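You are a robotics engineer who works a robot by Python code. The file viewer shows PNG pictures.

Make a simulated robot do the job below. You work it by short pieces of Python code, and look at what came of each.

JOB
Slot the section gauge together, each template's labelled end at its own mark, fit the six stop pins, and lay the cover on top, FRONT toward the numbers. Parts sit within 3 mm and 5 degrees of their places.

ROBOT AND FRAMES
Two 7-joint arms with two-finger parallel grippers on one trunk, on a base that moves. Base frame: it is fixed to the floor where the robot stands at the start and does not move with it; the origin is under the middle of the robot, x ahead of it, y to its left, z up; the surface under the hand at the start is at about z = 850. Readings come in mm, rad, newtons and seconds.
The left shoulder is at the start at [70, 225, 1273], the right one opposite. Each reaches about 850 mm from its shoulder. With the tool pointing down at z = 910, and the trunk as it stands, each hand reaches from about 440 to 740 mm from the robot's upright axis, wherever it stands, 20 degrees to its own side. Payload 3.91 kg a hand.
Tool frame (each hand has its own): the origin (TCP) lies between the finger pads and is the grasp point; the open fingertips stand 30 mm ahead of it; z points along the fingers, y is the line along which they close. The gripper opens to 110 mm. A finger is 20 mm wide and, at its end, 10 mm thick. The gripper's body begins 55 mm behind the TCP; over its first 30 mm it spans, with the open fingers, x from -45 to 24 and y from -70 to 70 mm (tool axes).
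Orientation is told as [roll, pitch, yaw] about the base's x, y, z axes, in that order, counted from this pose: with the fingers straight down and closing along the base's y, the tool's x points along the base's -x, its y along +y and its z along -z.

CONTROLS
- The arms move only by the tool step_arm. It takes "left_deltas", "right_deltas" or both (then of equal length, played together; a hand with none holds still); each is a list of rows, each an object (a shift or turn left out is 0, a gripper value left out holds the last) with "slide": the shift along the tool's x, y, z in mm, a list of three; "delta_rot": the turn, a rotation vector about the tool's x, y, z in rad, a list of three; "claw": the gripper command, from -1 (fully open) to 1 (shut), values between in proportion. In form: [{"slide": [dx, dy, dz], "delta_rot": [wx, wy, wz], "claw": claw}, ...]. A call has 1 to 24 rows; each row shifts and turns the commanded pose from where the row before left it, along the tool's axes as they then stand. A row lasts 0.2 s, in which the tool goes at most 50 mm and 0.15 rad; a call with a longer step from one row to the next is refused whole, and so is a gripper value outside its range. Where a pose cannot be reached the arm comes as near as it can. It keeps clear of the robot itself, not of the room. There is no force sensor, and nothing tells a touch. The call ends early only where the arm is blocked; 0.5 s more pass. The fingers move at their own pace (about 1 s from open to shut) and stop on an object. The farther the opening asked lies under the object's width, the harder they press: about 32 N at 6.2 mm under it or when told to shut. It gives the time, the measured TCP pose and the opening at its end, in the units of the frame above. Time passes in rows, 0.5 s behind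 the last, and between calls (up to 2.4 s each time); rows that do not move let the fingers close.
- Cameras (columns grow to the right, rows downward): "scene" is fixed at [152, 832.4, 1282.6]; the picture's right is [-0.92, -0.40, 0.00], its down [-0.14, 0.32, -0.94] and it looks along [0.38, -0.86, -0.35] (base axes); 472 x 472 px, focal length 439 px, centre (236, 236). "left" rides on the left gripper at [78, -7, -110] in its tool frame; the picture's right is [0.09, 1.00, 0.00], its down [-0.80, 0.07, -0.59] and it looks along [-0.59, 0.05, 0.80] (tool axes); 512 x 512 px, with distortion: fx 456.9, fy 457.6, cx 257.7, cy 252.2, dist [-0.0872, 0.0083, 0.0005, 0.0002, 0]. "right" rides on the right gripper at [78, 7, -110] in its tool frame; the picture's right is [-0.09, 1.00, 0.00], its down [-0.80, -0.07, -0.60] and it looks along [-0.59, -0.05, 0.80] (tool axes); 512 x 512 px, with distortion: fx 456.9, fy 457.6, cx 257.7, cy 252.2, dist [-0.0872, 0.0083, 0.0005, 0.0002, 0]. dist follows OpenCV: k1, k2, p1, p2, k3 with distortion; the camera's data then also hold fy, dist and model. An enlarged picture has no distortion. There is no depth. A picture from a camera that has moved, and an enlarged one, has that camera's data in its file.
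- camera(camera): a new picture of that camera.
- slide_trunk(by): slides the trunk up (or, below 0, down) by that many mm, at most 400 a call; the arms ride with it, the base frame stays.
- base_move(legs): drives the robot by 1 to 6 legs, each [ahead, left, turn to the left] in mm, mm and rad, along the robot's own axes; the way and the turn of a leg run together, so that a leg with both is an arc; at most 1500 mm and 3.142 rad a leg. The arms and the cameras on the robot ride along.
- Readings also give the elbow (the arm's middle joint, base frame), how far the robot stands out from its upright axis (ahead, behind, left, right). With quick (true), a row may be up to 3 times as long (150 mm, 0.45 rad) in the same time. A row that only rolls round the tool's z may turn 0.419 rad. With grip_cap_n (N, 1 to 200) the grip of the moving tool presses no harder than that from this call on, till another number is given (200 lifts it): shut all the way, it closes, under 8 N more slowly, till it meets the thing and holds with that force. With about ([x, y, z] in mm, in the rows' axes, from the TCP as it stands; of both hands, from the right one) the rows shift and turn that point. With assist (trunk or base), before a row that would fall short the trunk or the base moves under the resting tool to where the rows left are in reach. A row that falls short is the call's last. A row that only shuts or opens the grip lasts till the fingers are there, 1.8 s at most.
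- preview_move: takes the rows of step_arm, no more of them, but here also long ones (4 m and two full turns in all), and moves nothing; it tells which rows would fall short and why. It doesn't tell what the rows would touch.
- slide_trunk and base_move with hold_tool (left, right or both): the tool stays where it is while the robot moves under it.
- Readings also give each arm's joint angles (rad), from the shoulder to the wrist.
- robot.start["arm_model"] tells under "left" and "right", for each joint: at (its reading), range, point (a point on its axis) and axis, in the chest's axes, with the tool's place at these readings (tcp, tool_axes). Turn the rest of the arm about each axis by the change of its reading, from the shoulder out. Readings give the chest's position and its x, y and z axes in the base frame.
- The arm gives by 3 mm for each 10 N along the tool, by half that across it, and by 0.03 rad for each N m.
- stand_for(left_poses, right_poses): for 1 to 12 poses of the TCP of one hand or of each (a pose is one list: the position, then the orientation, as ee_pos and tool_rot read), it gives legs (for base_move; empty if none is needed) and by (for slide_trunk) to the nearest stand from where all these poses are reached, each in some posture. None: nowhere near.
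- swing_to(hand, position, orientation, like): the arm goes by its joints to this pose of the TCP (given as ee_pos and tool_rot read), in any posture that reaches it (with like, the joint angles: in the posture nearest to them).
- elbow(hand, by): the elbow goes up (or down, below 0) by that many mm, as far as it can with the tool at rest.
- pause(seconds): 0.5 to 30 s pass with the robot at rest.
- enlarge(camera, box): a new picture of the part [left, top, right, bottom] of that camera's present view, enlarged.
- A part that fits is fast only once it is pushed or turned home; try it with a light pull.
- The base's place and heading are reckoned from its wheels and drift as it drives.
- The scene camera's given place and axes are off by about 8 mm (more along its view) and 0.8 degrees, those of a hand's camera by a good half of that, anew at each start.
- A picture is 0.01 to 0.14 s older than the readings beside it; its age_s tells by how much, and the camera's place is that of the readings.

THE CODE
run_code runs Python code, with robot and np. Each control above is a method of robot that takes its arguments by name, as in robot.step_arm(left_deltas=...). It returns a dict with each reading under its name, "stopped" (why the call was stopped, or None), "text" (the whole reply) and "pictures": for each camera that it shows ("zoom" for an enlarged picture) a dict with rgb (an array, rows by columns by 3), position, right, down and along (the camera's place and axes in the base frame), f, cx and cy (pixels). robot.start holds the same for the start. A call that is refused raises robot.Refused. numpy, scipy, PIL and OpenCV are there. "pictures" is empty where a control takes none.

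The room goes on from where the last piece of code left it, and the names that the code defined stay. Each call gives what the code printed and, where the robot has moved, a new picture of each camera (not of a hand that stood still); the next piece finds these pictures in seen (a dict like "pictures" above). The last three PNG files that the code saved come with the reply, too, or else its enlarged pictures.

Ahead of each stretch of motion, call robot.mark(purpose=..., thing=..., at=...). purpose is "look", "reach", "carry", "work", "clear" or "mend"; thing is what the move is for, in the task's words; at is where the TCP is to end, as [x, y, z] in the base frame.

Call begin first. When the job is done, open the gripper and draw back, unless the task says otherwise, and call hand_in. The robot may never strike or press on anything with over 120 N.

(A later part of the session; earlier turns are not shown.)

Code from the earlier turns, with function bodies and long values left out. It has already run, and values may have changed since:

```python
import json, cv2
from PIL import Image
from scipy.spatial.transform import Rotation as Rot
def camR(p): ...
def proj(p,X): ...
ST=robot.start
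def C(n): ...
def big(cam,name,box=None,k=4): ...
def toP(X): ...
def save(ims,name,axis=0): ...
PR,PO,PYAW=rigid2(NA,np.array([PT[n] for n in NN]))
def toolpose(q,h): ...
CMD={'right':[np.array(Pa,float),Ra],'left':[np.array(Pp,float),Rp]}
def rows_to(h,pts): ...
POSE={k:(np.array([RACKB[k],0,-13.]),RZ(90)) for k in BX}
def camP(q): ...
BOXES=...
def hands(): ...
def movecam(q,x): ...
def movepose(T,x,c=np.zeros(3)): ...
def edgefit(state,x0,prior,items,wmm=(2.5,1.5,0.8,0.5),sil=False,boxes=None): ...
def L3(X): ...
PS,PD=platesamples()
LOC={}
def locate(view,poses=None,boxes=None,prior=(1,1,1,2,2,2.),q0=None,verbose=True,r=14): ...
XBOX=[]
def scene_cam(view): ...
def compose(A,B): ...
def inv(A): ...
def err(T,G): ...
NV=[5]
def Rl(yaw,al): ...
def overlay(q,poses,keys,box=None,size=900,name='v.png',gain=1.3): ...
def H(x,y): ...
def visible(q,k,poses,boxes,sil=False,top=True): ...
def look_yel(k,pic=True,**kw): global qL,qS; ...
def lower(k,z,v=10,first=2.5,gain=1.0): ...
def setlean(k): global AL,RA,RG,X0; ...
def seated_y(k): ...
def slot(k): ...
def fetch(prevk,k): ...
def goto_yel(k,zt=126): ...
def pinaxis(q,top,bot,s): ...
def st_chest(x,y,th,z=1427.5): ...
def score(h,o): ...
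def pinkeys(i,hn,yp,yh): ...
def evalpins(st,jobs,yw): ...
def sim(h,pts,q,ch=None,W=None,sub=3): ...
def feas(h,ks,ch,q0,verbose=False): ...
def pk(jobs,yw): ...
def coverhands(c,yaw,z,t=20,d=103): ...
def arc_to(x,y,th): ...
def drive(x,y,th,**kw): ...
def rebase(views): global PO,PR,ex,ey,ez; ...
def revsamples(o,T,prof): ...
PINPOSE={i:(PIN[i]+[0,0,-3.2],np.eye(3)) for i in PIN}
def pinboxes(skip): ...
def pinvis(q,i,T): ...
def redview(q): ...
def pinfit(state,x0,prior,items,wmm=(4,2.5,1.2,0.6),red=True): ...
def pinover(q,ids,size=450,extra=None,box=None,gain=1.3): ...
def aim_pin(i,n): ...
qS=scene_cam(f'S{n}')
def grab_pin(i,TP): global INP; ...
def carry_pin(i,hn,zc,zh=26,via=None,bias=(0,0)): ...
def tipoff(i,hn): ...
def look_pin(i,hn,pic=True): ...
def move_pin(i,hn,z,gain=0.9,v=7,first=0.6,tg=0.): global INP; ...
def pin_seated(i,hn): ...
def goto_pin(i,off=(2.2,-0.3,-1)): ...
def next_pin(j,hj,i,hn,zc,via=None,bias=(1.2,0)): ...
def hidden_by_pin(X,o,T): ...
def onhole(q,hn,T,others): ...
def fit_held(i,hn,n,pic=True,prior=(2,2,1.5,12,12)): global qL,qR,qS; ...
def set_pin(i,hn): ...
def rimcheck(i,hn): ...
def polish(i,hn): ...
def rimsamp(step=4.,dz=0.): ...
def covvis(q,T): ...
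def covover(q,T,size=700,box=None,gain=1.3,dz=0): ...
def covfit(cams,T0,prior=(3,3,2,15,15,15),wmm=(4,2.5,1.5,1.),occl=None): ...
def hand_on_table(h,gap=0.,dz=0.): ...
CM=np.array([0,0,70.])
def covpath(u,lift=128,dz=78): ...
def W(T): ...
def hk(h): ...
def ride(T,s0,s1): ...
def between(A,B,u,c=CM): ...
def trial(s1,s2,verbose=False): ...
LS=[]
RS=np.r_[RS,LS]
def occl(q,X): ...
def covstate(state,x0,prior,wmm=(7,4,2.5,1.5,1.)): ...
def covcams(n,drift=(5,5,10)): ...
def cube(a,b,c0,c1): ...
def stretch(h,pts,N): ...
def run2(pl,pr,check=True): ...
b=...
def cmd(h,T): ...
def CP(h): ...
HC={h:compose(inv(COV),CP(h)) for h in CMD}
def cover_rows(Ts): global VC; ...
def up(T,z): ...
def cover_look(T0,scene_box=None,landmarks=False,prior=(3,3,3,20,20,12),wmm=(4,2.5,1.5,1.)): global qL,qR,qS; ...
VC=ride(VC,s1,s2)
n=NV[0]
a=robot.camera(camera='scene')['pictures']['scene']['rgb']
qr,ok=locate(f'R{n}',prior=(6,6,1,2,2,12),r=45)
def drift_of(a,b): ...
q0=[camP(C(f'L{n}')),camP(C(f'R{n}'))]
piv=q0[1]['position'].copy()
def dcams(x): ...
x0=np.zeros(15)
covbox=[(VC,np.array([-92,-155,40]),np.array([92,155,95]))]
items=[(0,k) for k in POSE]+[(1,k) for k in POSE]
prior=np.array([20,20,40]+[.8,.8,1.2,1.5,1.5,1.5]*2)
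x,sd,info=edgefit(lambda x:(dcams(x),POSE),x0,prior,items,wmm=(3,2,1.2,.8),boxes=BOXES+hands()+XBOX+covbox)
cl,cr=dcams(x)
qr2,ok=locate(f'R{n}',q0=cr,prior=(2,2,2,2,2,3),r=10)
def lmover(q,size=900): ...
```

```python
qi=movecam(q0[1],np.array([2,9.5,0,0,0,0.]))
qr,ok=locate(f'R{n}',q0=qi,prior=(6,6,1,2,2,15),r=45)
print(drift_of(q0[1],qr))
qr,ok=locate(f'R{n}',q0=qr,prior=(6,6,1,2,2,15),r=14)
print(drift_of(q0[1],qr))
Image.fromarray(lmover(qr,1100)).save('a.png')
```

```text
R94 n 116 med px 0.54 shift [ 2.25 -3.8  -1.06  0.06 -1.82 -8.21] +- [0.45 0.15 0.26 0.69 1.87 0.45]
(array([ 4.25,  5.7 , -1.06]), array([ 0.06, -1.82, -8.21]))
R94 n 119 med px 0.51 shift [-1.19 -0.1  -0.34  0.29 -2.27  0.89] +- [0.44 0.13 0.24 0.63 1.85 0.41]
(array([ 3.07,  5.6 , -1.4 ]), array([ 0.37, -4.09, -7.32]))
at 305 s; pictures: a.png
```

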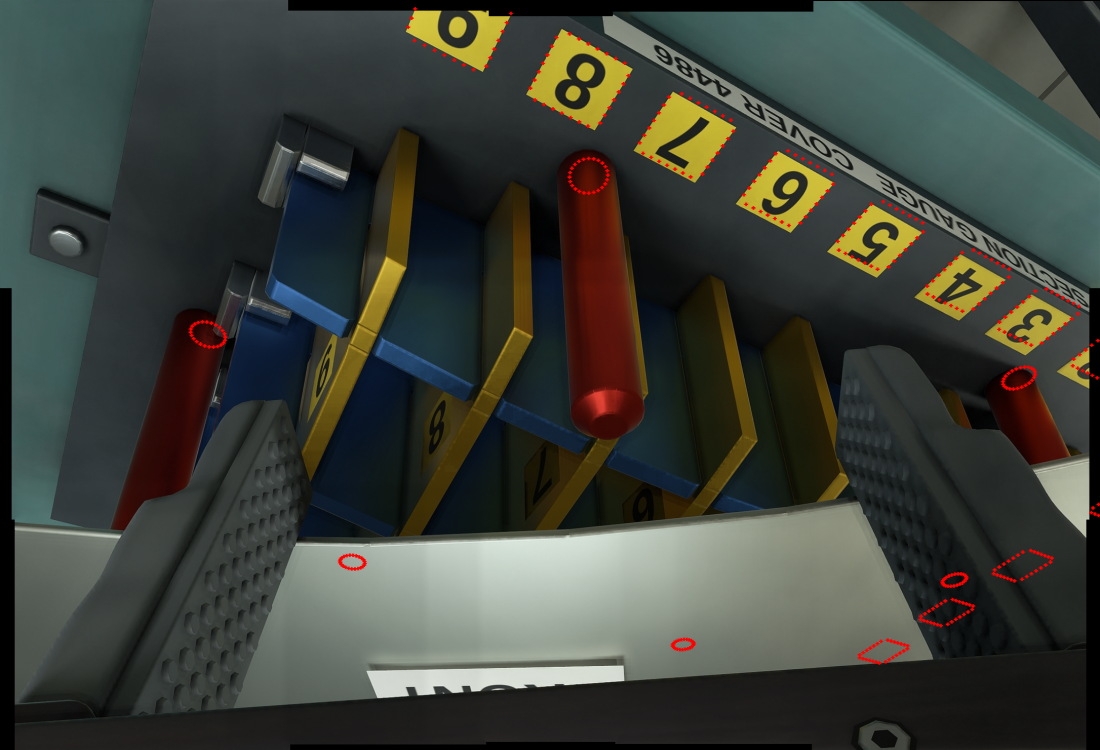

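```python
q=q0[1];im=q['rgb'].astype(float);print(im.shape)
msk=((im[...,0]>150)&(im[...,1]>135)&(im[...,2]<100)).astype(np.uint8)
cs,_=cv2.findContours(msk,cv2.RETR_EXTERNAL,cv2.CHAIN_APPROX_NONE)
def onplane(q,uv,z=0):
    d=(uv[:,0:1]-q['cx'])/q['f']*q['right']+(uv[:,1:2]-q['cy'])/q['f']*q['down']+q['along'];t=(z-q['position'][2])/d[:,2];return q['position']+d*t[:,None]
quads=[]
for c in cs:
    if cv2.contourArea(c)<3000:continue
    ap=cv2.approxPolyDP(c,10,True)[:,0].astype(float)
    if len(ap)!=4:continue
    X=onplane(q,ap);print(len(ap),X.mean(0).round(1),np.linalg.norm(X-np.roll(X,1,0),axis=1).round(1));quads.append((ap,X))
m=PS[:,0]<-115;print(PS[m][:,0].min(),PS[m][:,0].max(),PS[m][:,2].mean(), sorted(set(PS[m][:,1].round(0)))[:20])
```

```text
(1481, 2172, 3)
4 [-124.2   64.5    0. ] [19.9 17.8 19.7 16.9]
4 [-124.8   32.1    0. ] [19.6 17.8 19.5 17.7]
4 [-125.3   -3.9   -0. ] [20.  17.8 19.8 17.7]
4 [-125.8  -38.3    0. ] [19.8 17.7 19.6 18. ]
4 [-126.4  -72.4    0. ] [19.7 17.7 19.9 17.8]
4 [-126.9 -104.5    0. ] [19.5 17.8 19.9 17.8]
-132.02 -116.1448 0.45000000000000023 [np.float64(-142.0), np.float64(-140.0), np.float64(-137.0), np.float64(-135.0), np.float64(-132.0), np.float64(-129.0), np.float64(-127.0), np.float64(-124.0), np.float64(-122.0), np.float64(-110.0), np.float64(-108.0), np.float64(-105.0), np.float64(-103.0), np.float64(-100.0), np.float64(-97.0), np.float64(-95.0), np.float64(-92.0), np.float64(-90.0), np.float64(-78.0), np.float64(-76.0)]
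at 305 s; pictures: none, as the robot has not moved
```

```python
Xo=np.array([X.mean(0) for ap,X in quads]);Xt=np.c_[np.full(6,-123.),[68,36,0,-34,-68,-100],np.zeros(6)]
th=0.016;Rz=cv2.Rodrigues(np.array([0,0,th]))[0];t=Xt.mean(0)-Rz@Xo.mean(0);d=Rz@piv+t-piv;print(d)
qi=movecam(q0[1],np.r_[d[:2],0,0,0,16.])
qr,ok=locate(f'R{n}',q0=qi,prior=(3,3,1,2,2,5),r=14);print(drift_of(q0[1],qr))
dd,rr=drift_of(q0[1],qr)
x0=np.zeros(15);x0[:3]=[dd[0],dd[1],rr[2]]
x,sd,info=edgefit(lambda x:(dcams(x),POSE),x0,prior,items,wmm=(2.5,1.5,1.,.7),boxes=BOXES+hands()+XBOX+covbox)
print(x.round(1),sd.round(1),info)
cl,cr=dcams(x);print(drift_of(q0[0],cl),drift_of(q0[1],cr))
Image.fromarray(lmover(qr,1100)).save('a.png')
o=overlay(cr,POSE,list(POSE),size=1100,name='b.png')
o=overlay(cl,POSE,list(POSE),size=1100,name='c.png')
```

```text
[5.03 2.5  0.  ]
R94 n 185 med px 0.03 shift [-0.17  1.26 -0.51 -1.59 -1.58 -1.81] +- [0.26 0.08 0.17 0.39 1.17 0.2 ]
(array([ 4.85,  3.76, -0.51]), array([-1.6 , -1.57, 14.19]))
[ 6.5  3.6 14.8  1.2  0.2 -1.5 -1.7 -0.4  0.9 -1.2 -0.2 -0.7 -1.1 -0.4 -0.1] [0.6 0.6 1.1 0.6 0.6 0.1 0.8 0.9 1.1 0.6 0.6 0.3 0.9 1.3 1.1] [(0, 'A', 30, 0.14), (0, 'B', 124, 0.06), (0, 'C', 215, 0.08), (0, 'D', 186, 0.08), (0, 2, 2, 0.27), (0, 3, 114, 0.13), (0, 4, 91, 0.18), (0, 5, 117, 0.13), (0, 6, 136, 0.13), (0, 7, 103, 0.08), (0, 8, 24, 0.12), (0, 9, 6, 0.2), (1, 'A', 155, 0.26), (1, 'B', 32, 0.09), (1, 5, 48, 0.1), (1, 6, 65, 0.05), (1, 8, 96, 0.07), (1, 9, 116, 0.07)]
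(array([ 4.27,  9.03, -1.54]), array([-1.65, -0.36, 15.73])) (array([ 5.29,  3.42, -0.68]), array([-1.05, -0.37, 14.68]))
at 305 s; pictures: a.png, b.png, c.png
```

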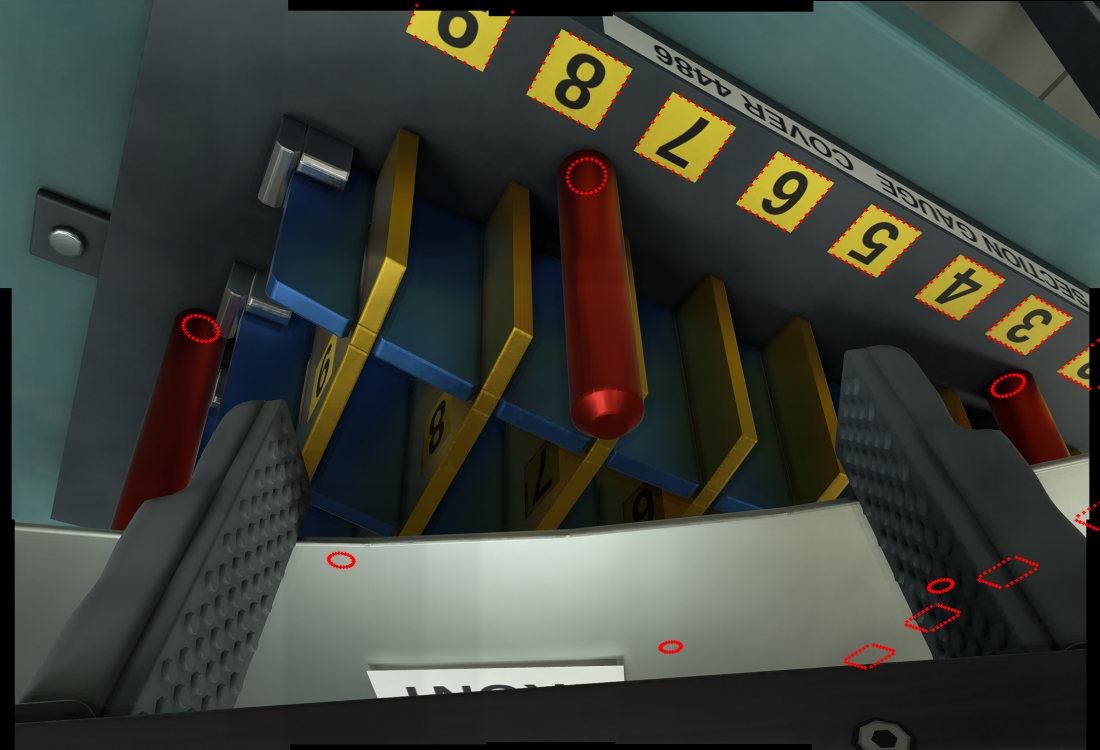

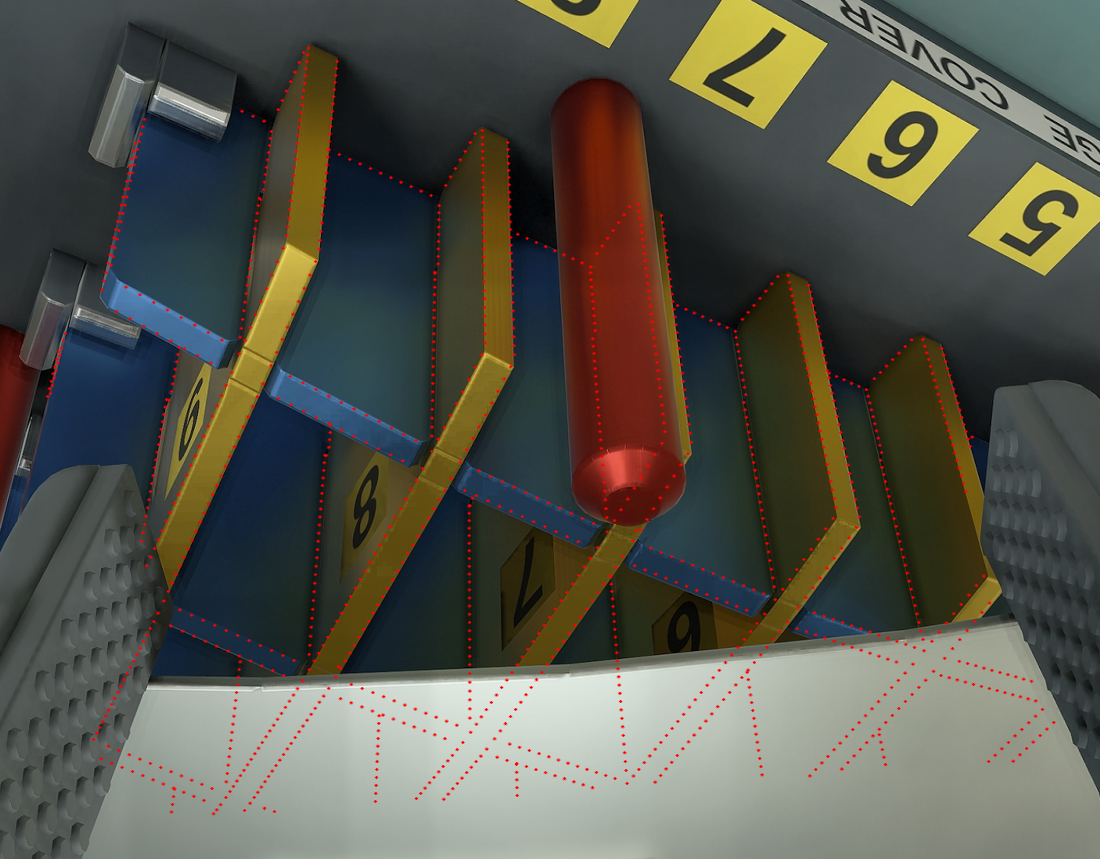

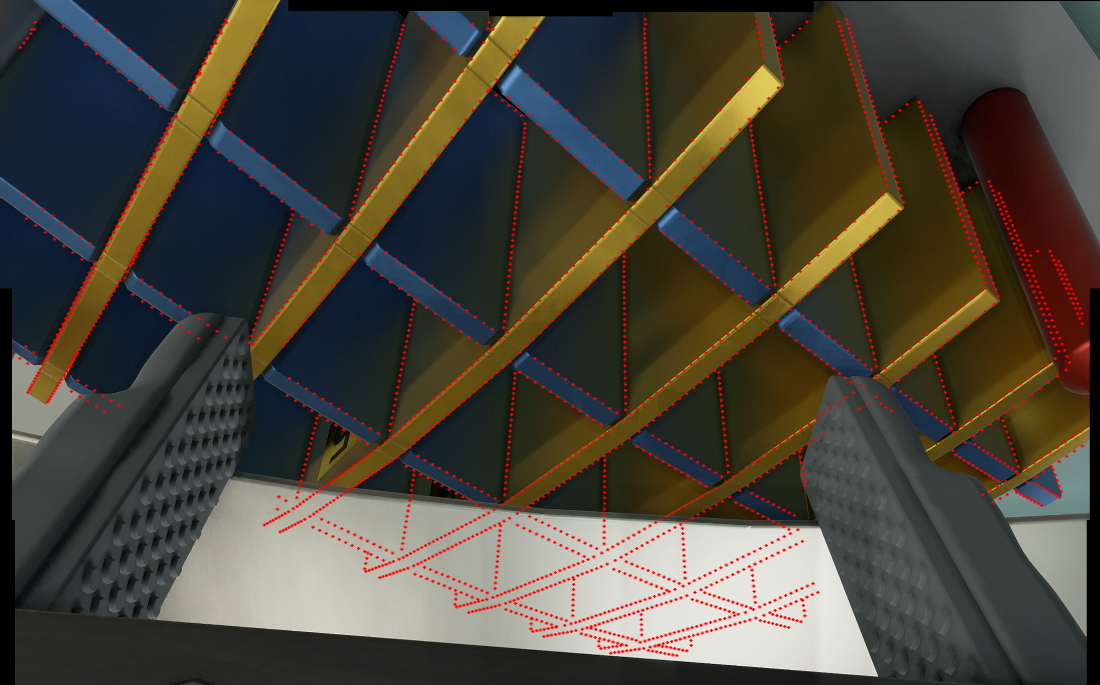

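```python
LOC[f'L{n}']=cl;LOC[f'R{n}']=cr
VCw=W(VC)
rebase([f'L{n}',f'R{n}'])
VC=(toP(VCw[0]),PR.T@VCw[1]);print(VC)
for h in CMD:print(h,err(compose(VC,HC[h]),CP(h)))
T=cover_look(VC,[230,150,400,300],prior=(3,3,4,20,20,12))
print(T, Rot.from_matrix(T[1]).as_rotvec())
```

```text
rebase [ 3.96  6.95 14.8 ] [-1.6 -0.3 -0.6  1.6  0.3  0.1]
(array([-40.56, -52.68,  67.33]), array([[ 0.82, -0.57,  0.07],
       [ 0.57,  0.82, -0.01],
       [-0.05,  0.05,  1.  ]]))
right (array([-0., -0., -0.]), array([-0.,  0., -0.]))
left (array([-0.,  0., -0.]), array([-0.,  0.,  0.]))
cover vs plan [-2.7  1.8 -1.9  3.5  5.4 -1.1] +- [0.3 1.1 0.4 0.9 1.4 1.7] cams [ 0.7  0.2 -0.6 -0.  -0.6 -0.1 -0.3 -0.2 -0.5 -0.3  0.3  0.1] [(0, 25, 0.09), (1, 27, 0.08), (2, 186, 0.16)]
(array([-43.64, -50.66,  65.42]), array([[ 0.82, -0.56,  0.08],
       [ 0.57,  0.82, -0.01],
       [-0.05,  0.05,  1.  ]])) [0.04 0.07 0.6 ]
at 305 s; pictures: a.png
```

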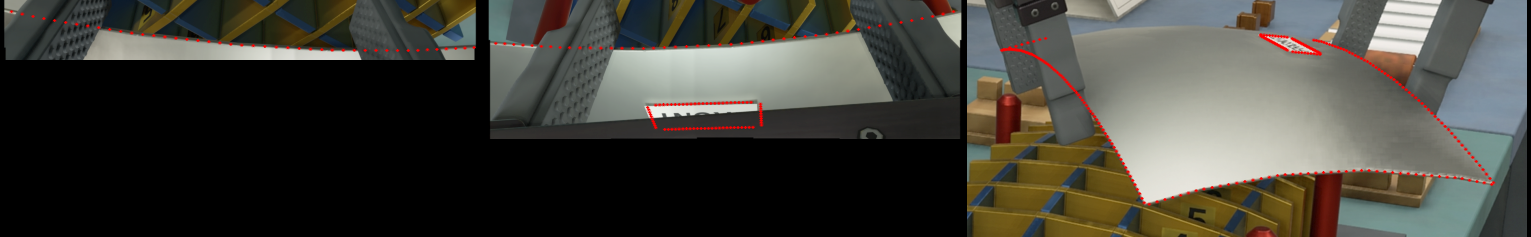

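```python
VC=T;HC={h:compose(inv(VC),CP(h)) for h in CMD}
print(HC)
G=(np.array([0,0,48.]),np.eye(3))
N=16
def sm(u):return u*u*(3-2*u)
Ts=[]
for i in range(1,N+1):
    u=i/N;A=between(VC,(np.array([0,0,VC[0][2]+2]),np.eye(3)),sm(min(1,u/0.85)))
    dz=(G[0][2]-VC[0][2]-2)*sm(np.clip((u-0.6)/0.4,0,1));Ts.append((A[0]+[0,0,dz],A[1]))
PINS=np.array([T_[0] for T_ in PINPOSE.values()])
rim=RS[:len(RS)-len(LS)]
prev=VC
for A in Ts:
    X=rim@A[1].T+A[0];cl_=[]
    for p in PINS:
        dxy=np.linalg.norm(X[:,:2]-p[:2],axis=1);m=dxy<14
        if m.any():cl_.append(X[m,2].min()-92)
    tips=[]
    for h in CMD:
        Th=compose(A,HC[h]);tips+=[(Th[1]@np.array([sx,sy,32])+Th[0])[2] for sx in(-10,10) for sy in(-55,55)]
    print(A[0].round(1),Rot.from_matrix(A[1]).as_rotvec().round(3),'rim low',X[:,2].min().round(1),'over pins',np.round(cl_,0),'tips',round(min(tips),1),'step',[np.linalg.norm(compose(A,HC[h])[0]-compose(prev,HC[h])[0]).round(1) for h in CMD]);prev=A
pl,pr=[[W(compose(T_,HC[h]))+(None,) for T_ in Ts] for h in('left','right')]
r=robot.preview_move(left_deltas=rows_to('left',pl),right_deltas=rows_to('right',pr));print(r['text'])
```

```text
{'right': (array([-106.84,   -2.67,   77.46]), array([[-0.93,  0.01,  0.36],
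       [-0.02,  1.  , -0.06],
       [-0.36, -0.06, -0.93]])), 'left': (array([102.86,  -0.25,  87.2 ]), array([[ 0.97,  0.  , -0.26],
       [-0.01, -1.  , -0.05],
       [-0.26,  0.05, -0.96]]))}
[-43.  -49.9  65.4] [0.04 0.07 0.59] rim low 109.4 over pins [30. 27.] tips 113.3 step [np.float64(1.6), np.float64(1.1)]
[-41.1 -47.6  65.5] [0.03 0.07 0.57] rim low 110.1 over pins [30. 27.] tips 113.4 step [np.float64(4.5), np.float64(3.1)]
[-38.2 -44.2  65.6] [0.03 0.06 0.53] rim low 110.8 over pins [42. 30. 29.] tips 113.6 step [np.float64(7.0), np.float64(4.6)]
[-34.5 -39.8  65.8] [0.03 0.05 0.48] rim low 110.1 over pins [42. 29. 31.] tips 113.4 step [np.float64(9.0), np.float64(5.7)]
[-30.2 -34.8  66. ] [0.03 0.05 0.42] rim low 109.0 over pins [41. 33.] tips 112.8 step [np.float64(10.7), np.float64(6.3)]
[-25.6 -29.4  66.2] [0.02 0.04 0.35] rim low 107.8 over pins [41. 35.] tips 112.2 step [np.float64(11.8), np.float64(6.5)]
[-20.8 -23.8  66.4] [0.02 0.03 0.29] rim low 106.5 over pins [40. 37.] tips 111.5 step [np.float64(12.5), np.float64(6.3)]
[-16.  -18.3  66.6] [0.01 0.03 0.22] rim low 105.3 over pins [40. 35. 38.] tips 110.8 step [np.float64(12.6), np.float64(5.9)]
[-11.5 -13.2  66.8] [0.01 0.02 0.16] rim low 104.2 over pins [39. 36. 40.] tips 110.1 step [np.float64(12.1), np.float64(5.2)]
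[-7.5 -8.5 66.8] [0.01 0.01 0.1 ] rim low 103.0 over pins [38. 37. 23. 41.] tips 109.2 step [np.float64(11.0), np.float64(4.3)]
[-4.1 -4.7 64.8] [0.   0.01 0.06] rim low 100.0 over pins [34. 36. 22. 41. 23.] tips 106.5 step [np.float64(9.6), np.float64(3.7)]
[-1.7 -1.9 61.2] [0.   0.   0.02] rim low 95.7 over pins [30. 33. 20. 37. 31. 19.] tips 102.4 step [np.float64(8.0), np.float64(4.0)]
[-0.2 -0.3 56.8] [0. 0. 0.] rim low 90.9 over pins [25. 28. 16. 33. 24. 14.] tips 97.7 step [np.float64(6.1), np.float64(4.4)]
[ 0.  -0.  52.5] [0. 0. 0.] rim low 86.5 over pins [20. 24. 11. 29. 20. 10.] tips 93.4 step [np.float64(4.4), np.float64(4.2)]
[ 0.  -0.  49.3] [0. 0. 0.] rim low 83.3 over pins [17. 21.  8. 26. 17.  6.] tips 90.1 step [np.float64(3.2), np.float64(3.2)]
[ 0. -0. 48.] [0. 0. 0.] rim low 82.0 over pins [16. 20.  7. 25. 16.  5.] tips 88.9 step [np.float64(1.3), np.float64(1.3)]
every row is in reach
at 305 s; pictures: scene
```

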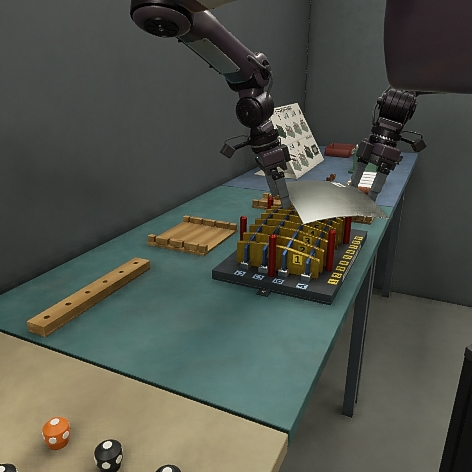

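```python
robot.mark(purpose='carry',thing='cover',at=L3(compose(G,HC['right'])[0]))
r=cover_rows(Ts)
T=cover_look(VC,[225,165,385,310],prior=(3,3,4,20,20,12))
print(T[0]+T[1]@CM-CM,Rot.from_matrix(T[1]).as_rotvec()*1e3)
```

```text
left 16 rows t 308.6 at [105.6   3.2 132. ] err [ 2.7  3.4 -3.2] [ 3.5 -7.2  0.5] w 93.6 q [ 1.48  0.4  -2.02  1.23 -1.03  0.33  0.  ]
right 16 rows t 308.6 at [-109.5    0.9  122.8] err [-2.6  3.6 -2.7] [ 0.3 12.2  3.7] w 93.0 q [ 0.5   0.57 -1.14  1.99 -1.14 -1.06  1.67]
cover vs plan [-1.3  3.5 -1.2 -4.8  6.3  2. ] +- [0.2 0.7 0.2 0.7 1.  1. ] cams [-0.4  0.3  0.2  0.4  0.2  0.2  0.5  0.5  0.4  0.6 -0.3 -0.1] [(0, 25, 0.04), (1, 28, 0.05), (2, 212, 0.09)]
[-1.28  3.52 46.8 ] [-4.8   6.25  2.  ]
at 309 s; pictures: scene, right, left, a.png
```

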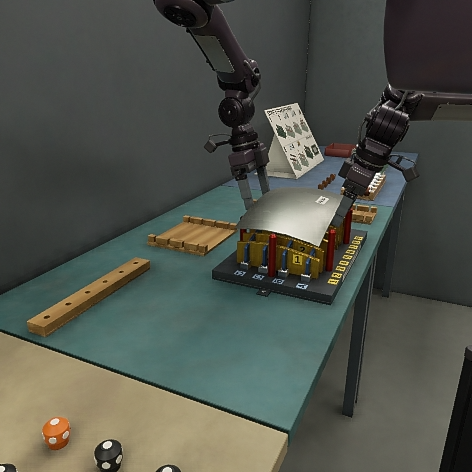

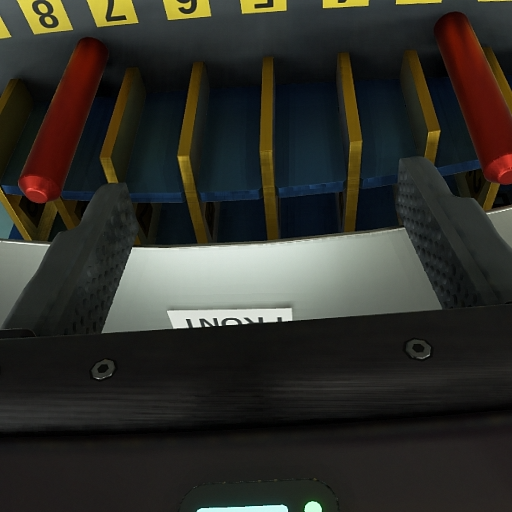

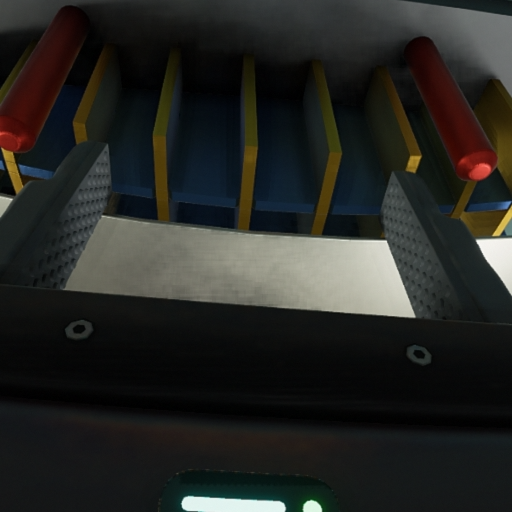

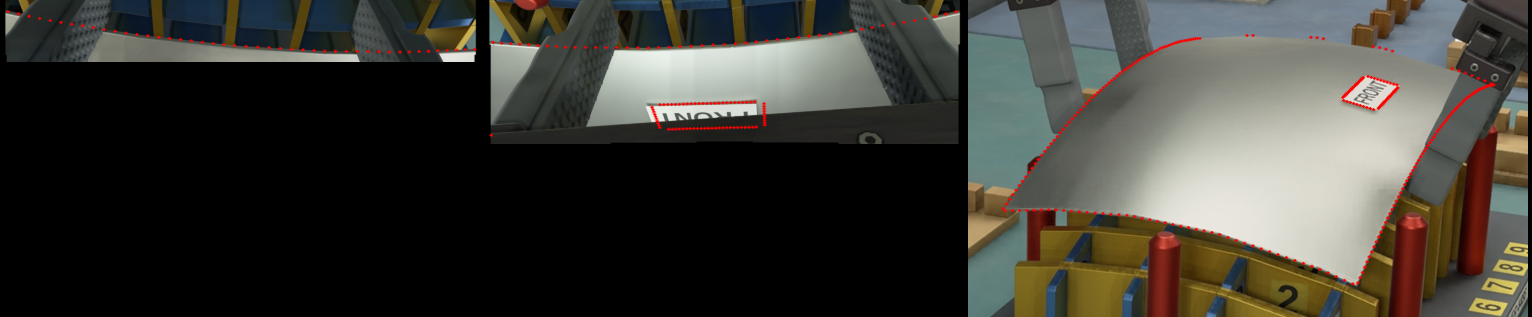

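```python
n=NV[0]
print(LS.min(0),LS.max(0))
q0=[camP(C(f'L{n}')),camP(C(f'R{n}'))];piv=np.zeros(3)
covbox=[(T,np.array([-92,-155,40]),np.array([92,155,95]))]
x,sd,info=edgefit(lambda x:([movecam(q0[0],x[:6]),movecam(q0[1],x[6:])],POSE),np.zeros(12),np.array([1.5,1.5,1.5,2,2,2]*2),items,wmm=(2.5,1.5,1.,.7),boxes=BOXES+hands()+XBOX+covbox)
print(x.round(1),sd.round(1),info)
cl,cr=movecam(q0[0],x[:6]),movecam(q0[1],x[6:])
qr,ok=locate(f'R{n}',q0=cr,prior=(1,1,1,2,2,2),r=10);print(drift_of(q0[1],qr))
a=covover(cr,T,1400,gain=1.0);b=covover(cl,T,1400,gain=1.0);save([a,b],'a.png',0) if False else None
Image.fromarray(a).save('a.png');Image.fromarray(b).save('b.png');Image.fromarray(covover(qS,T,1400)).save('c.png')
```

```text
Traceback (most recent call last):
  File "code117", line 2, in <module>
    print(LS.min(0),LS.max(0))
          ^^^^^^
AttributeError: 'list' object has no attribute 'min'
at 309 s; pictures: none, as the robot has not moved
```

```python
n=NV[0]
print(np.array(LS).min(0),np.array(LS).max(0))
q0=[camP(C(f'L{n}')),camP(C(f'R{n}'))];piv=np.zeros(3)
covbox=[(T,np.array([-92,-155,40]),np.array([92,155,95]))]
x,sd,info=edgefit(lambda x:([movecam(q0[0],x[:6]),movecam(q0[1],x[6:])],POSE),np.zeros(12),np.array([1.5,1.5,1.5,2,2,2]*2),items,wmm=(2.5,1.5,1.,.7),boxes=BOXES+hands()+XBOX+covbox)
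print(x.round(1),sd.round(1),info)
cl,cr=movecam(q0[0],x[:6]),movecam(q0[1],x[6:])
qr,ok=locate(f'R{n}',q0=cr,prior=(1,1,1,2,2,2),r=10);print(drift_of(q0[1],qr))
a=covover(cr,T,1400,gain=1.0);b=covover(cl,T,1400,gain=1.0)
Image.fromarray(a).save('a.png');Image.fromarray(b).save('b.png');Image.fromarray(covover(qS,T,1400)).save('c.png')
```

```text
[-60.06 -41.94  73.64] [-40.29   8.12  77.36]
[ 1.  -0.2 -0.3 -1.4 -0.2  1.  -1.7  0.8 -0.4 -2.6 -2.2 -0.1] [0.2 0.2 0.2 0.6 1.3 0.5 0.2 0.2 0.2 0.7 1.3 0.5] [(0, 'D', 165, 0.14), (0, 3, 89, 0.08), (0, 4, 80, 0.06), (0, 5, 80, 0.06), (0, 6, 100, 0.14), (0, 7, 94, 0.03), (0, 8, 9, 0.04), (0, 9, 25, 0.06), (1, 'A', 233, 0.21), (1, 'B', 1, 0.08), (1, 2, 13, 0.39), (1, 3, 79, 0.04), (1, 4, 88, 0.09), (1, 5, 80, 0.06), (1, 6, 97, 0.02), (1, 7, 86, 0.1), (1, 9, 38, 0.16)]
R96 n 74 med px 0.05 shift [ 0.13  0.02 -0.15  1.18  0.02 -0.23] +- [0.36 0.21 0.21 0.85 1.75 0.48]
(array([-1.58,  0.82, -0.53]), array([-1.39, -2.14, -0.36]))
at 309 s; pictures: a.png, b.png, c.png
```

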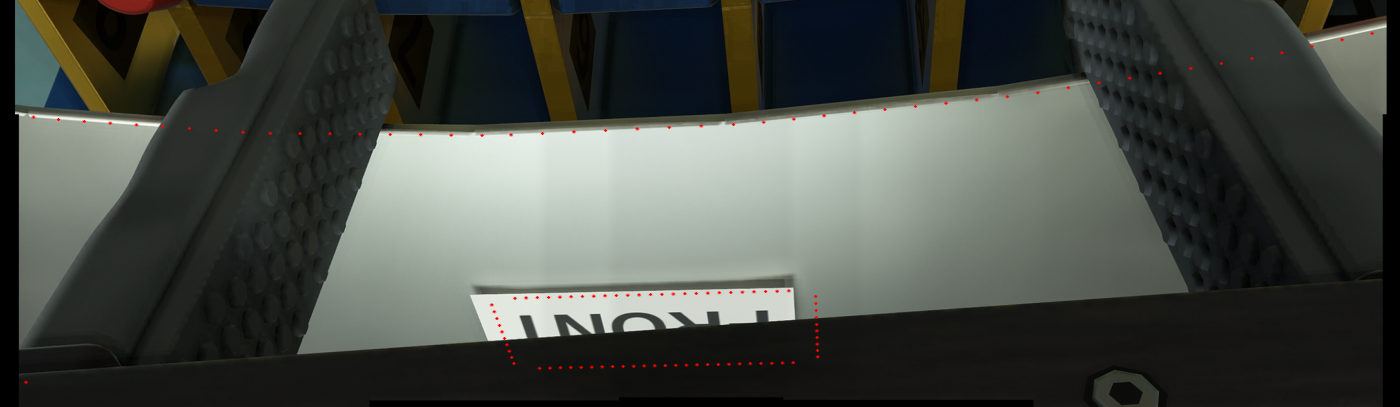

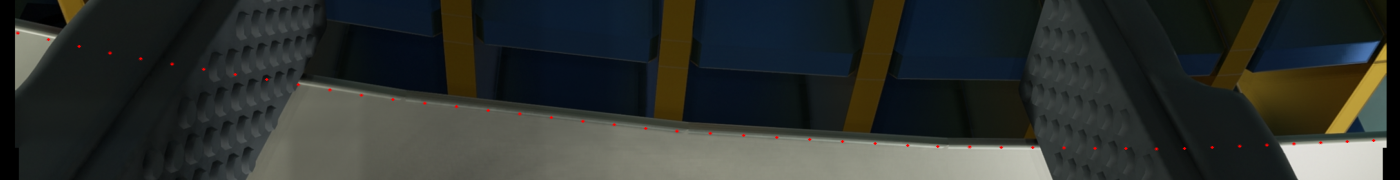

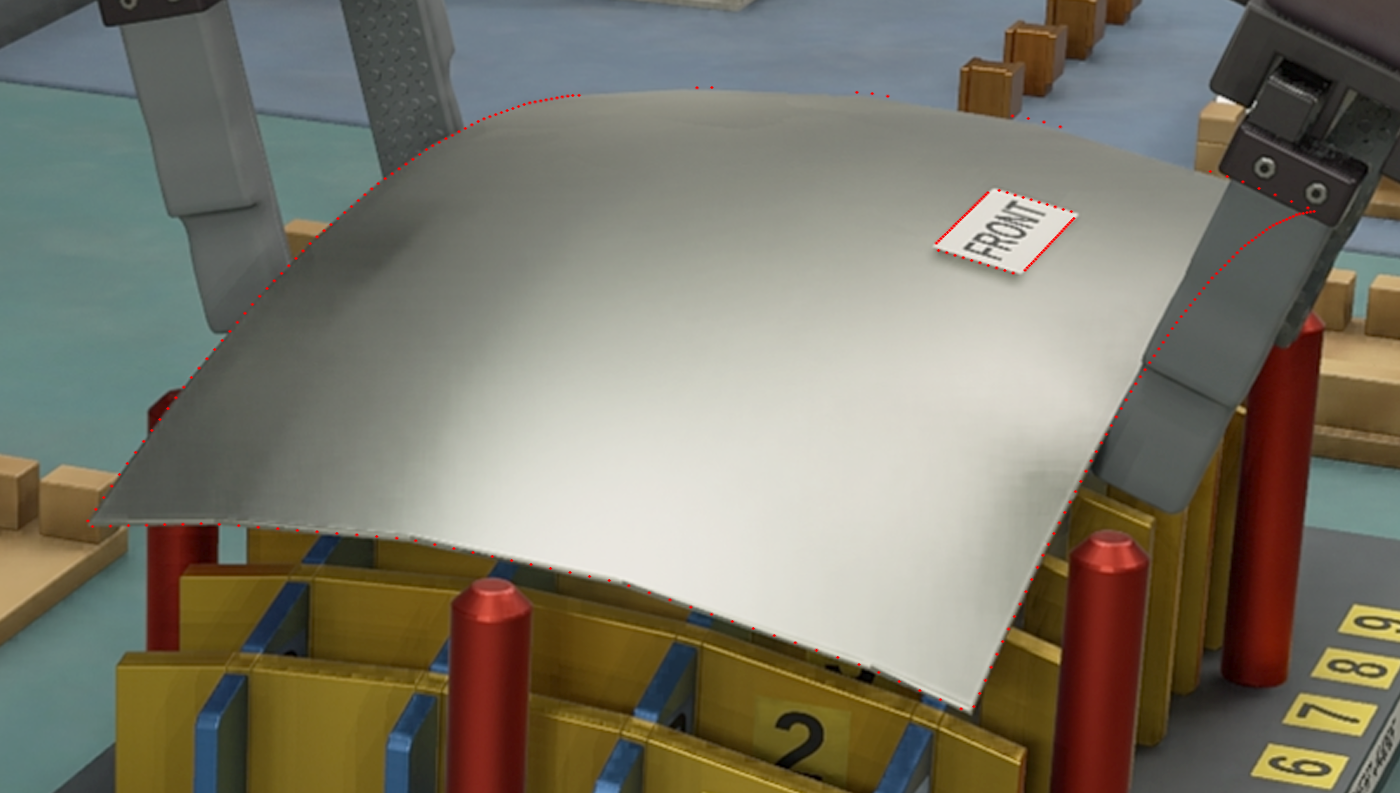

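```python
def rimstrip(q,T,sx,y0=-50,y1=50,ppm=14,hh=6):
    ys=np.arange(y0,y1,1/ppm);zs=np.arange(hh,-hh,-1/ppm)
    Y,Z=np.meshgrid(ys,zs);X=np.stack([np.full_like(Y,sx*92),Y,H(sx*92+0*Y,Y)+Z],-1).reshape(-1,3)
    uv=proj(q,X@T[1].T+T[0]).reshape(*Y.shape,2).astype(np.float32)
    im=cv2.remap(q['rgb'],uv[...,0],uv[...,1],cv2.INTER_CUBIC);im=(255*(im/255.)**(1/1.3)).astype(np.uint8)
    for y in np.arange(y0,y1+1,5):
        u=int((y-y0)*ppm);cv2.line(im,(u,0),(u,12 if y%10 else 22),(255,0,0),1)
        if y%10==0:cv2.putText(im,str(int(y)),(u+2,34),0,.45,(255,80,80),1)
    return im
Image.fromarray(np.vstack([rimstrip(cr,T,-1),rimstrip(cl,T,1)])).save('a.png')
# near short edge in the scene picture
def endstrip(q,T,x0=-100,x1=100,ppm=7,hh=10):
    xs=np.arange(x1,x0,-1/ppm);zs=np.arange(hh,-hh,-1/ppm)
    Xx,Z=np.meshgrid(xs,zs);X=np.stack([Xx,np.full_like(Xx,155),H(np.clip(Xx,-92,92),155+0*Xx)+Z],-1).reshape(-1,3)
    uv=proj(q,X@T[1].T+T[0]).reshape(*Xx.shape,2).astype(np.float32)
    im=cv2.remap(q['rgb'],uv[...,0],uv[...,1],cv2.INTER_CUBIC)
    for x_ in np.arange(x0,x1+1,10):
        u=int((x1-x_)*ppm);cv2.line(im,(u,0),(u,12),(255,0,0),1);cv2.putText(im,str(int(x_)),(u+2,24),0,.4,(255,80,80),1)
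    return im
Image.fromarray(endstrip(qS,T)).save('b.png')
print(RS[:3],len(RS),len(LS))
```

```text
[[-92.   153.1   34.11]
 [-92.   149.3   35.37]
 [-92.   145.5   36.63]] 312 70
at 309 s; pictures: a.png, b.png
```

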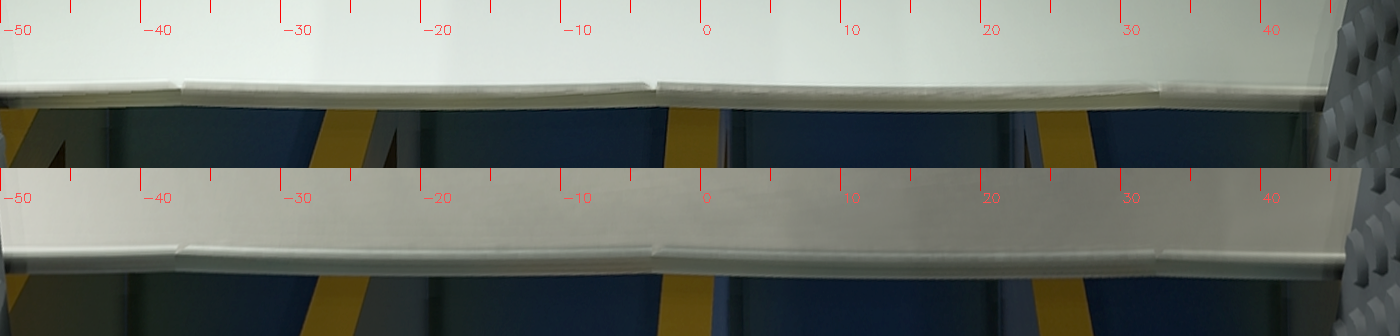

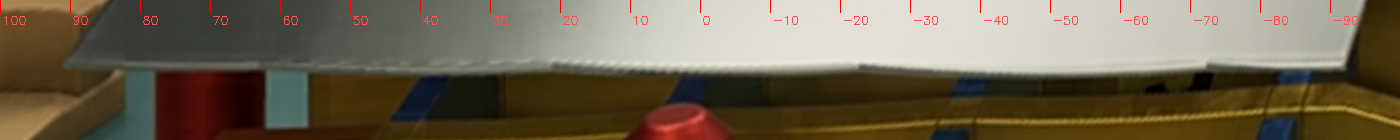

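```python
def sfit(T0,cl,cr,qS,yfix):
    st=lambda x:([cl,cr,movecam(qS,x[6:12])],movepose(T0,x[:6],CM))
    x,sd,info=covstate(st,np.zeros(12),[3,.15,3,15,15,2]+[.8,.8,.8,.7,.7,.7],(2.5,1.5,1.,.8))
    print(x.round(1),sd.round(1),info);return st(x)[1]
T0=(T[0]+[0,-3.2,0],T[1])
T2=sfit(T0,cl,cr,qS,0)
print(T2[0]+T2[1]@CM-CM,Rot.from_matrix(T2[1]).as_rotvec()*1e3)
Image.fromarray(np.vstack([rimstrip(cr,T2,-1),rimstrip(cl,T2,1),endstrip(qS,T2)])).save('a.png')
Image.fromarray(covover(qS,T2,1400)).save('c.png')
TH={'left':toolpose(cl,'left'),'right':toolpose(cr,'right')}
for h in TH:
    Th=TH[h];print(h,Th[0].round(1),'reading',toP(ST[h+'_ee_pos']).round(1),'cmd',CP(h)[0].round(1))
    w=ST[h+'_width']/2
    for s in(-1,1):
        for z,t in((30,10),(15,12),(0,14),(-10,15)):
            P=np.array([[sx,s*yy,z] for sx in(-10,10) for yy in(w,w+t)])@Th[1].T+Th[0]-[0,0,47]
            print('   ',s,z,'x',P[:,0].min().round(1),P[:,0].max().round(1),'y',P[:,1].min().round(1),P[:,1].max().round(1),'z',P[:,2].min().round(1))
print([ (y,round(float(H(-90,y)),1),round(float(H(90,y)),1)) for y in(68,36,-34,-68)])
```

```text
[ 0.2  0.1 -1.7  0.5 -1.4  0.4  0.1 -1.7 -0.9  0.3  0.2 -0.3] [0.2 0.1 0.1 0.8 1.1 0.9 0.5 0.6 0.5 0.5 0.7 0.5] [(0, 26, 0.01), (1, 32, 0.06), (2, 211, 0.11)]
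[-1.12  0.38 45.14] [-4.31  4.82  2.41]
left [106.5   2.6 131.9] reading [105.6   3.2 132. ] cmd [102.9  -0.3 135.2]
    -1 30 x 88.9 108.3 y 47.7 57.9 z 50.4
    -1 15 x 92.7 112.1 y 48.5 60.6 z 64.8
    -1 0 x 96.5 115.9 y 49.2 63.4 z 79.2
    -1 -10 x 99.1 118.5 y 49.8 64.9 z 88.8
    1 30 x 89.3 108.7 y -55.8 -45.6 z 55.9
    1 15 x 93.2 112.5 y -57.0 -44.8 z 70.3
    1 0 x 97.0 116.4 y -58.2 -44.0 z 84.8
    1 -10 x 99.5 118.9 y -58.7 -43.5 z 94.5
right [-110.7    1.6  123.1] reading [-109.5    0.9  122.8] cmd [-106.8   -2.7  125.5]
    -1 30 x -109.6 -90.9 y -56.7 -46.3 z 47.3
    -1 15 x -114.9 -96.2 y -57.9 -45.5 z 61.4
    -1 0 x -120.2 -101.4 y -59.0 -44.6 z 75.4
    -1 -10 x -123.7 -105.0 y -59.4 -44.0 z 84.7
    1 30 x -109.5 -90.8 y 46.1 56.5 z 41.1
    1 15 x -114.8 -96.0 y 46.9 59.3 z 55.0
    1 0 x -120.0 -101.3 y 47.8 62.2 z 68.9
    1 -10 x -123.5 -104.8 y 48.4 63.8 z 78.2
[(68, 56.9, 65.5), (36, 61.7, 70.2), (-34, 65.1, 73.7), (-68, 63.3, 71.9)]
at 309 s; pictures: a.png, c.png
```

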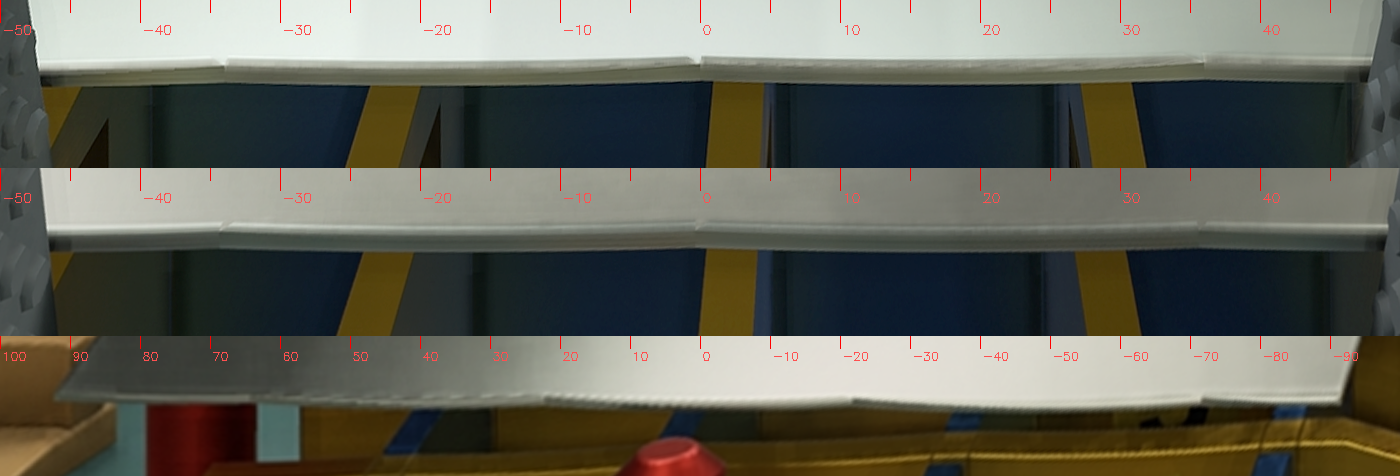

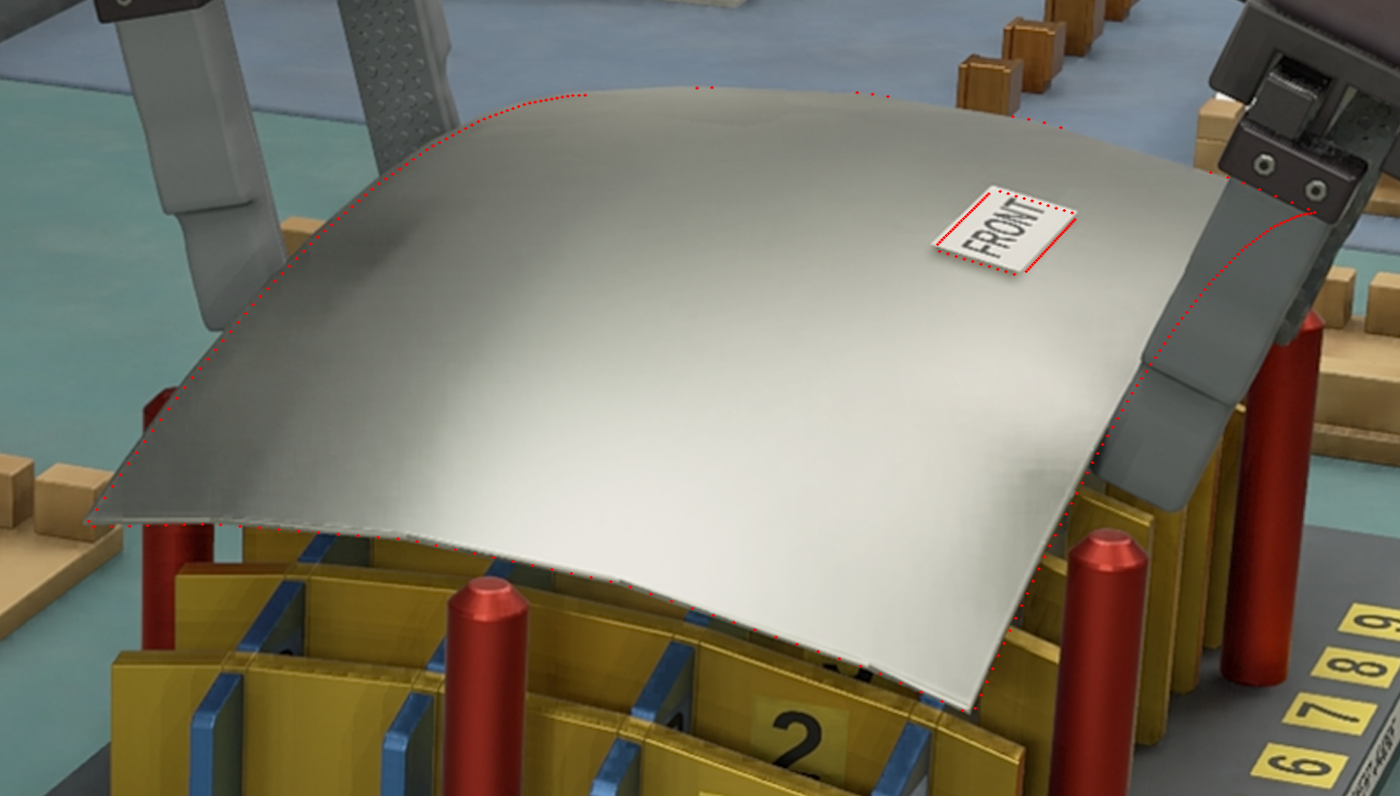

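```python
VC=T2;HC={h:compose(inv(VC),CP(h)) for h in CMD}
z0=VC[0][2]
prof=[(0.5,0.5),(1,2),(1,5),(1,8),(1,11.5),(1,15),(1,18.5),(1,22),(1,25),(1,27)]
Ts=[]
for u,d in prof:
    A=between(VC,(np.array([0,0,z0]),np.eye(3)),u);Ts.append((A[0]-[0,0,d],A[1]))
robot.mark(purpose='carry',thing='cover',at=L3(HC['right'][0]))
r=cover_rows(Ts)
def measure(T0,box=[225,175,385,320]):
    global cl,cr,qS,q0
    NV[0]+=1;n=NV[0];big('left',f'L{n}');big('right',f'R{n}');big('scene',f'S{n}',box,k=6);qS=scene_cam(f'S{n}')
    q0=[camP(C(f'L{n}')),camP(C(f'R{n}'))]
    covbox=[(T0,np.array([-92,-155,40]),np.array([92,155,95]))]
    x,sd,info=edgefit(lambda x:([movecam(q0[0],x[:6]),movecam(q0[1],x[6:])],POSE),np.zeros(12),np.array([1.5,1.5,1.5,2,2,2]*2),items,wmm=(2.5,1.5,1.,.7),boxes=BOXES+hands()+XBOX+covbox)
    print('cams',x.round(1),info);cl,cr=movecam(q0[0],x[:6]),movecam(q0[1],x[6:])
    T=sfit(T0,cl,cr,qS,0);print('cover',(T[0]+T[1]@CM-CM).round(1),(Rot.from_matrix(T[1]).as_rotvec()*1e3).round(1))
    Image.fromarray(np.vstack([rimstrip(cr,T,-1),rimstrip(cl,T,1),endstrip(qS,T)])).save('a.png')
    Image.fromarray(covover(qS,T,1200)).save('c.png');return T
T3=measure(VC)
```

```text
left 10 rows t 310.9 at [105.    2.5 105.8] err [ 1.1  3.4 -2.9] [  1.  -11.4   0.4] w 93.6 q [ 1.42  0.36 -2.03  1.17 -0.99  0.31 -0.02]
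right 10 rows t 310.9 at [-107.9    1.3   95.4] err [-2.1  4.1 -2.6] [-0.1 10.   0.5] w 93.0 q [ 0.5   0.61 -1.24  1.94 -0.89 -1.03  1.5 ]
cams [ 1.7 -0.7 -0.1 -1.8  0.4  1.5 -2.5  0.9 -0.3 -2.4 -0.2  1.5] [(0, 'D', 77, 0.03), (0, 3, 62, 0.09), (0, 4, 89, 0.06), (0, 5, 70, 0.07), (0, 6, 90, 0.09), (0, 7, 71, 0.04), (0, 8, 9, 0.01), (0, 9, 7, 0.05), (1, 'A', 109, 0.17), (1, 3, 58, 0.05), (1, 4, 75, 0.08), (1, 5, 62, 0.05), (1, 6, 79, 0.02), (1, 7, 63, 0.05), (1, 9, 16, 0.22)]
[ 0.1  0.1  0.3 -0.1 -3.4 -0.   0.8 -2.1 -0.6  0.   0.   0.1] [0.2 0.1 0.1 0.7 1.1 0.9 0.5 0.6 0.5 0.5 0.7 0.5] [(0, 23, 0.01), (1, 49, 0.08), (2, 206, 0.13)]
cover [ 0.1  0.1 18.5] [-0.1 -3.4 -0. ]
at 311 s; pictures: scene, right, left, a.png, c.png
```

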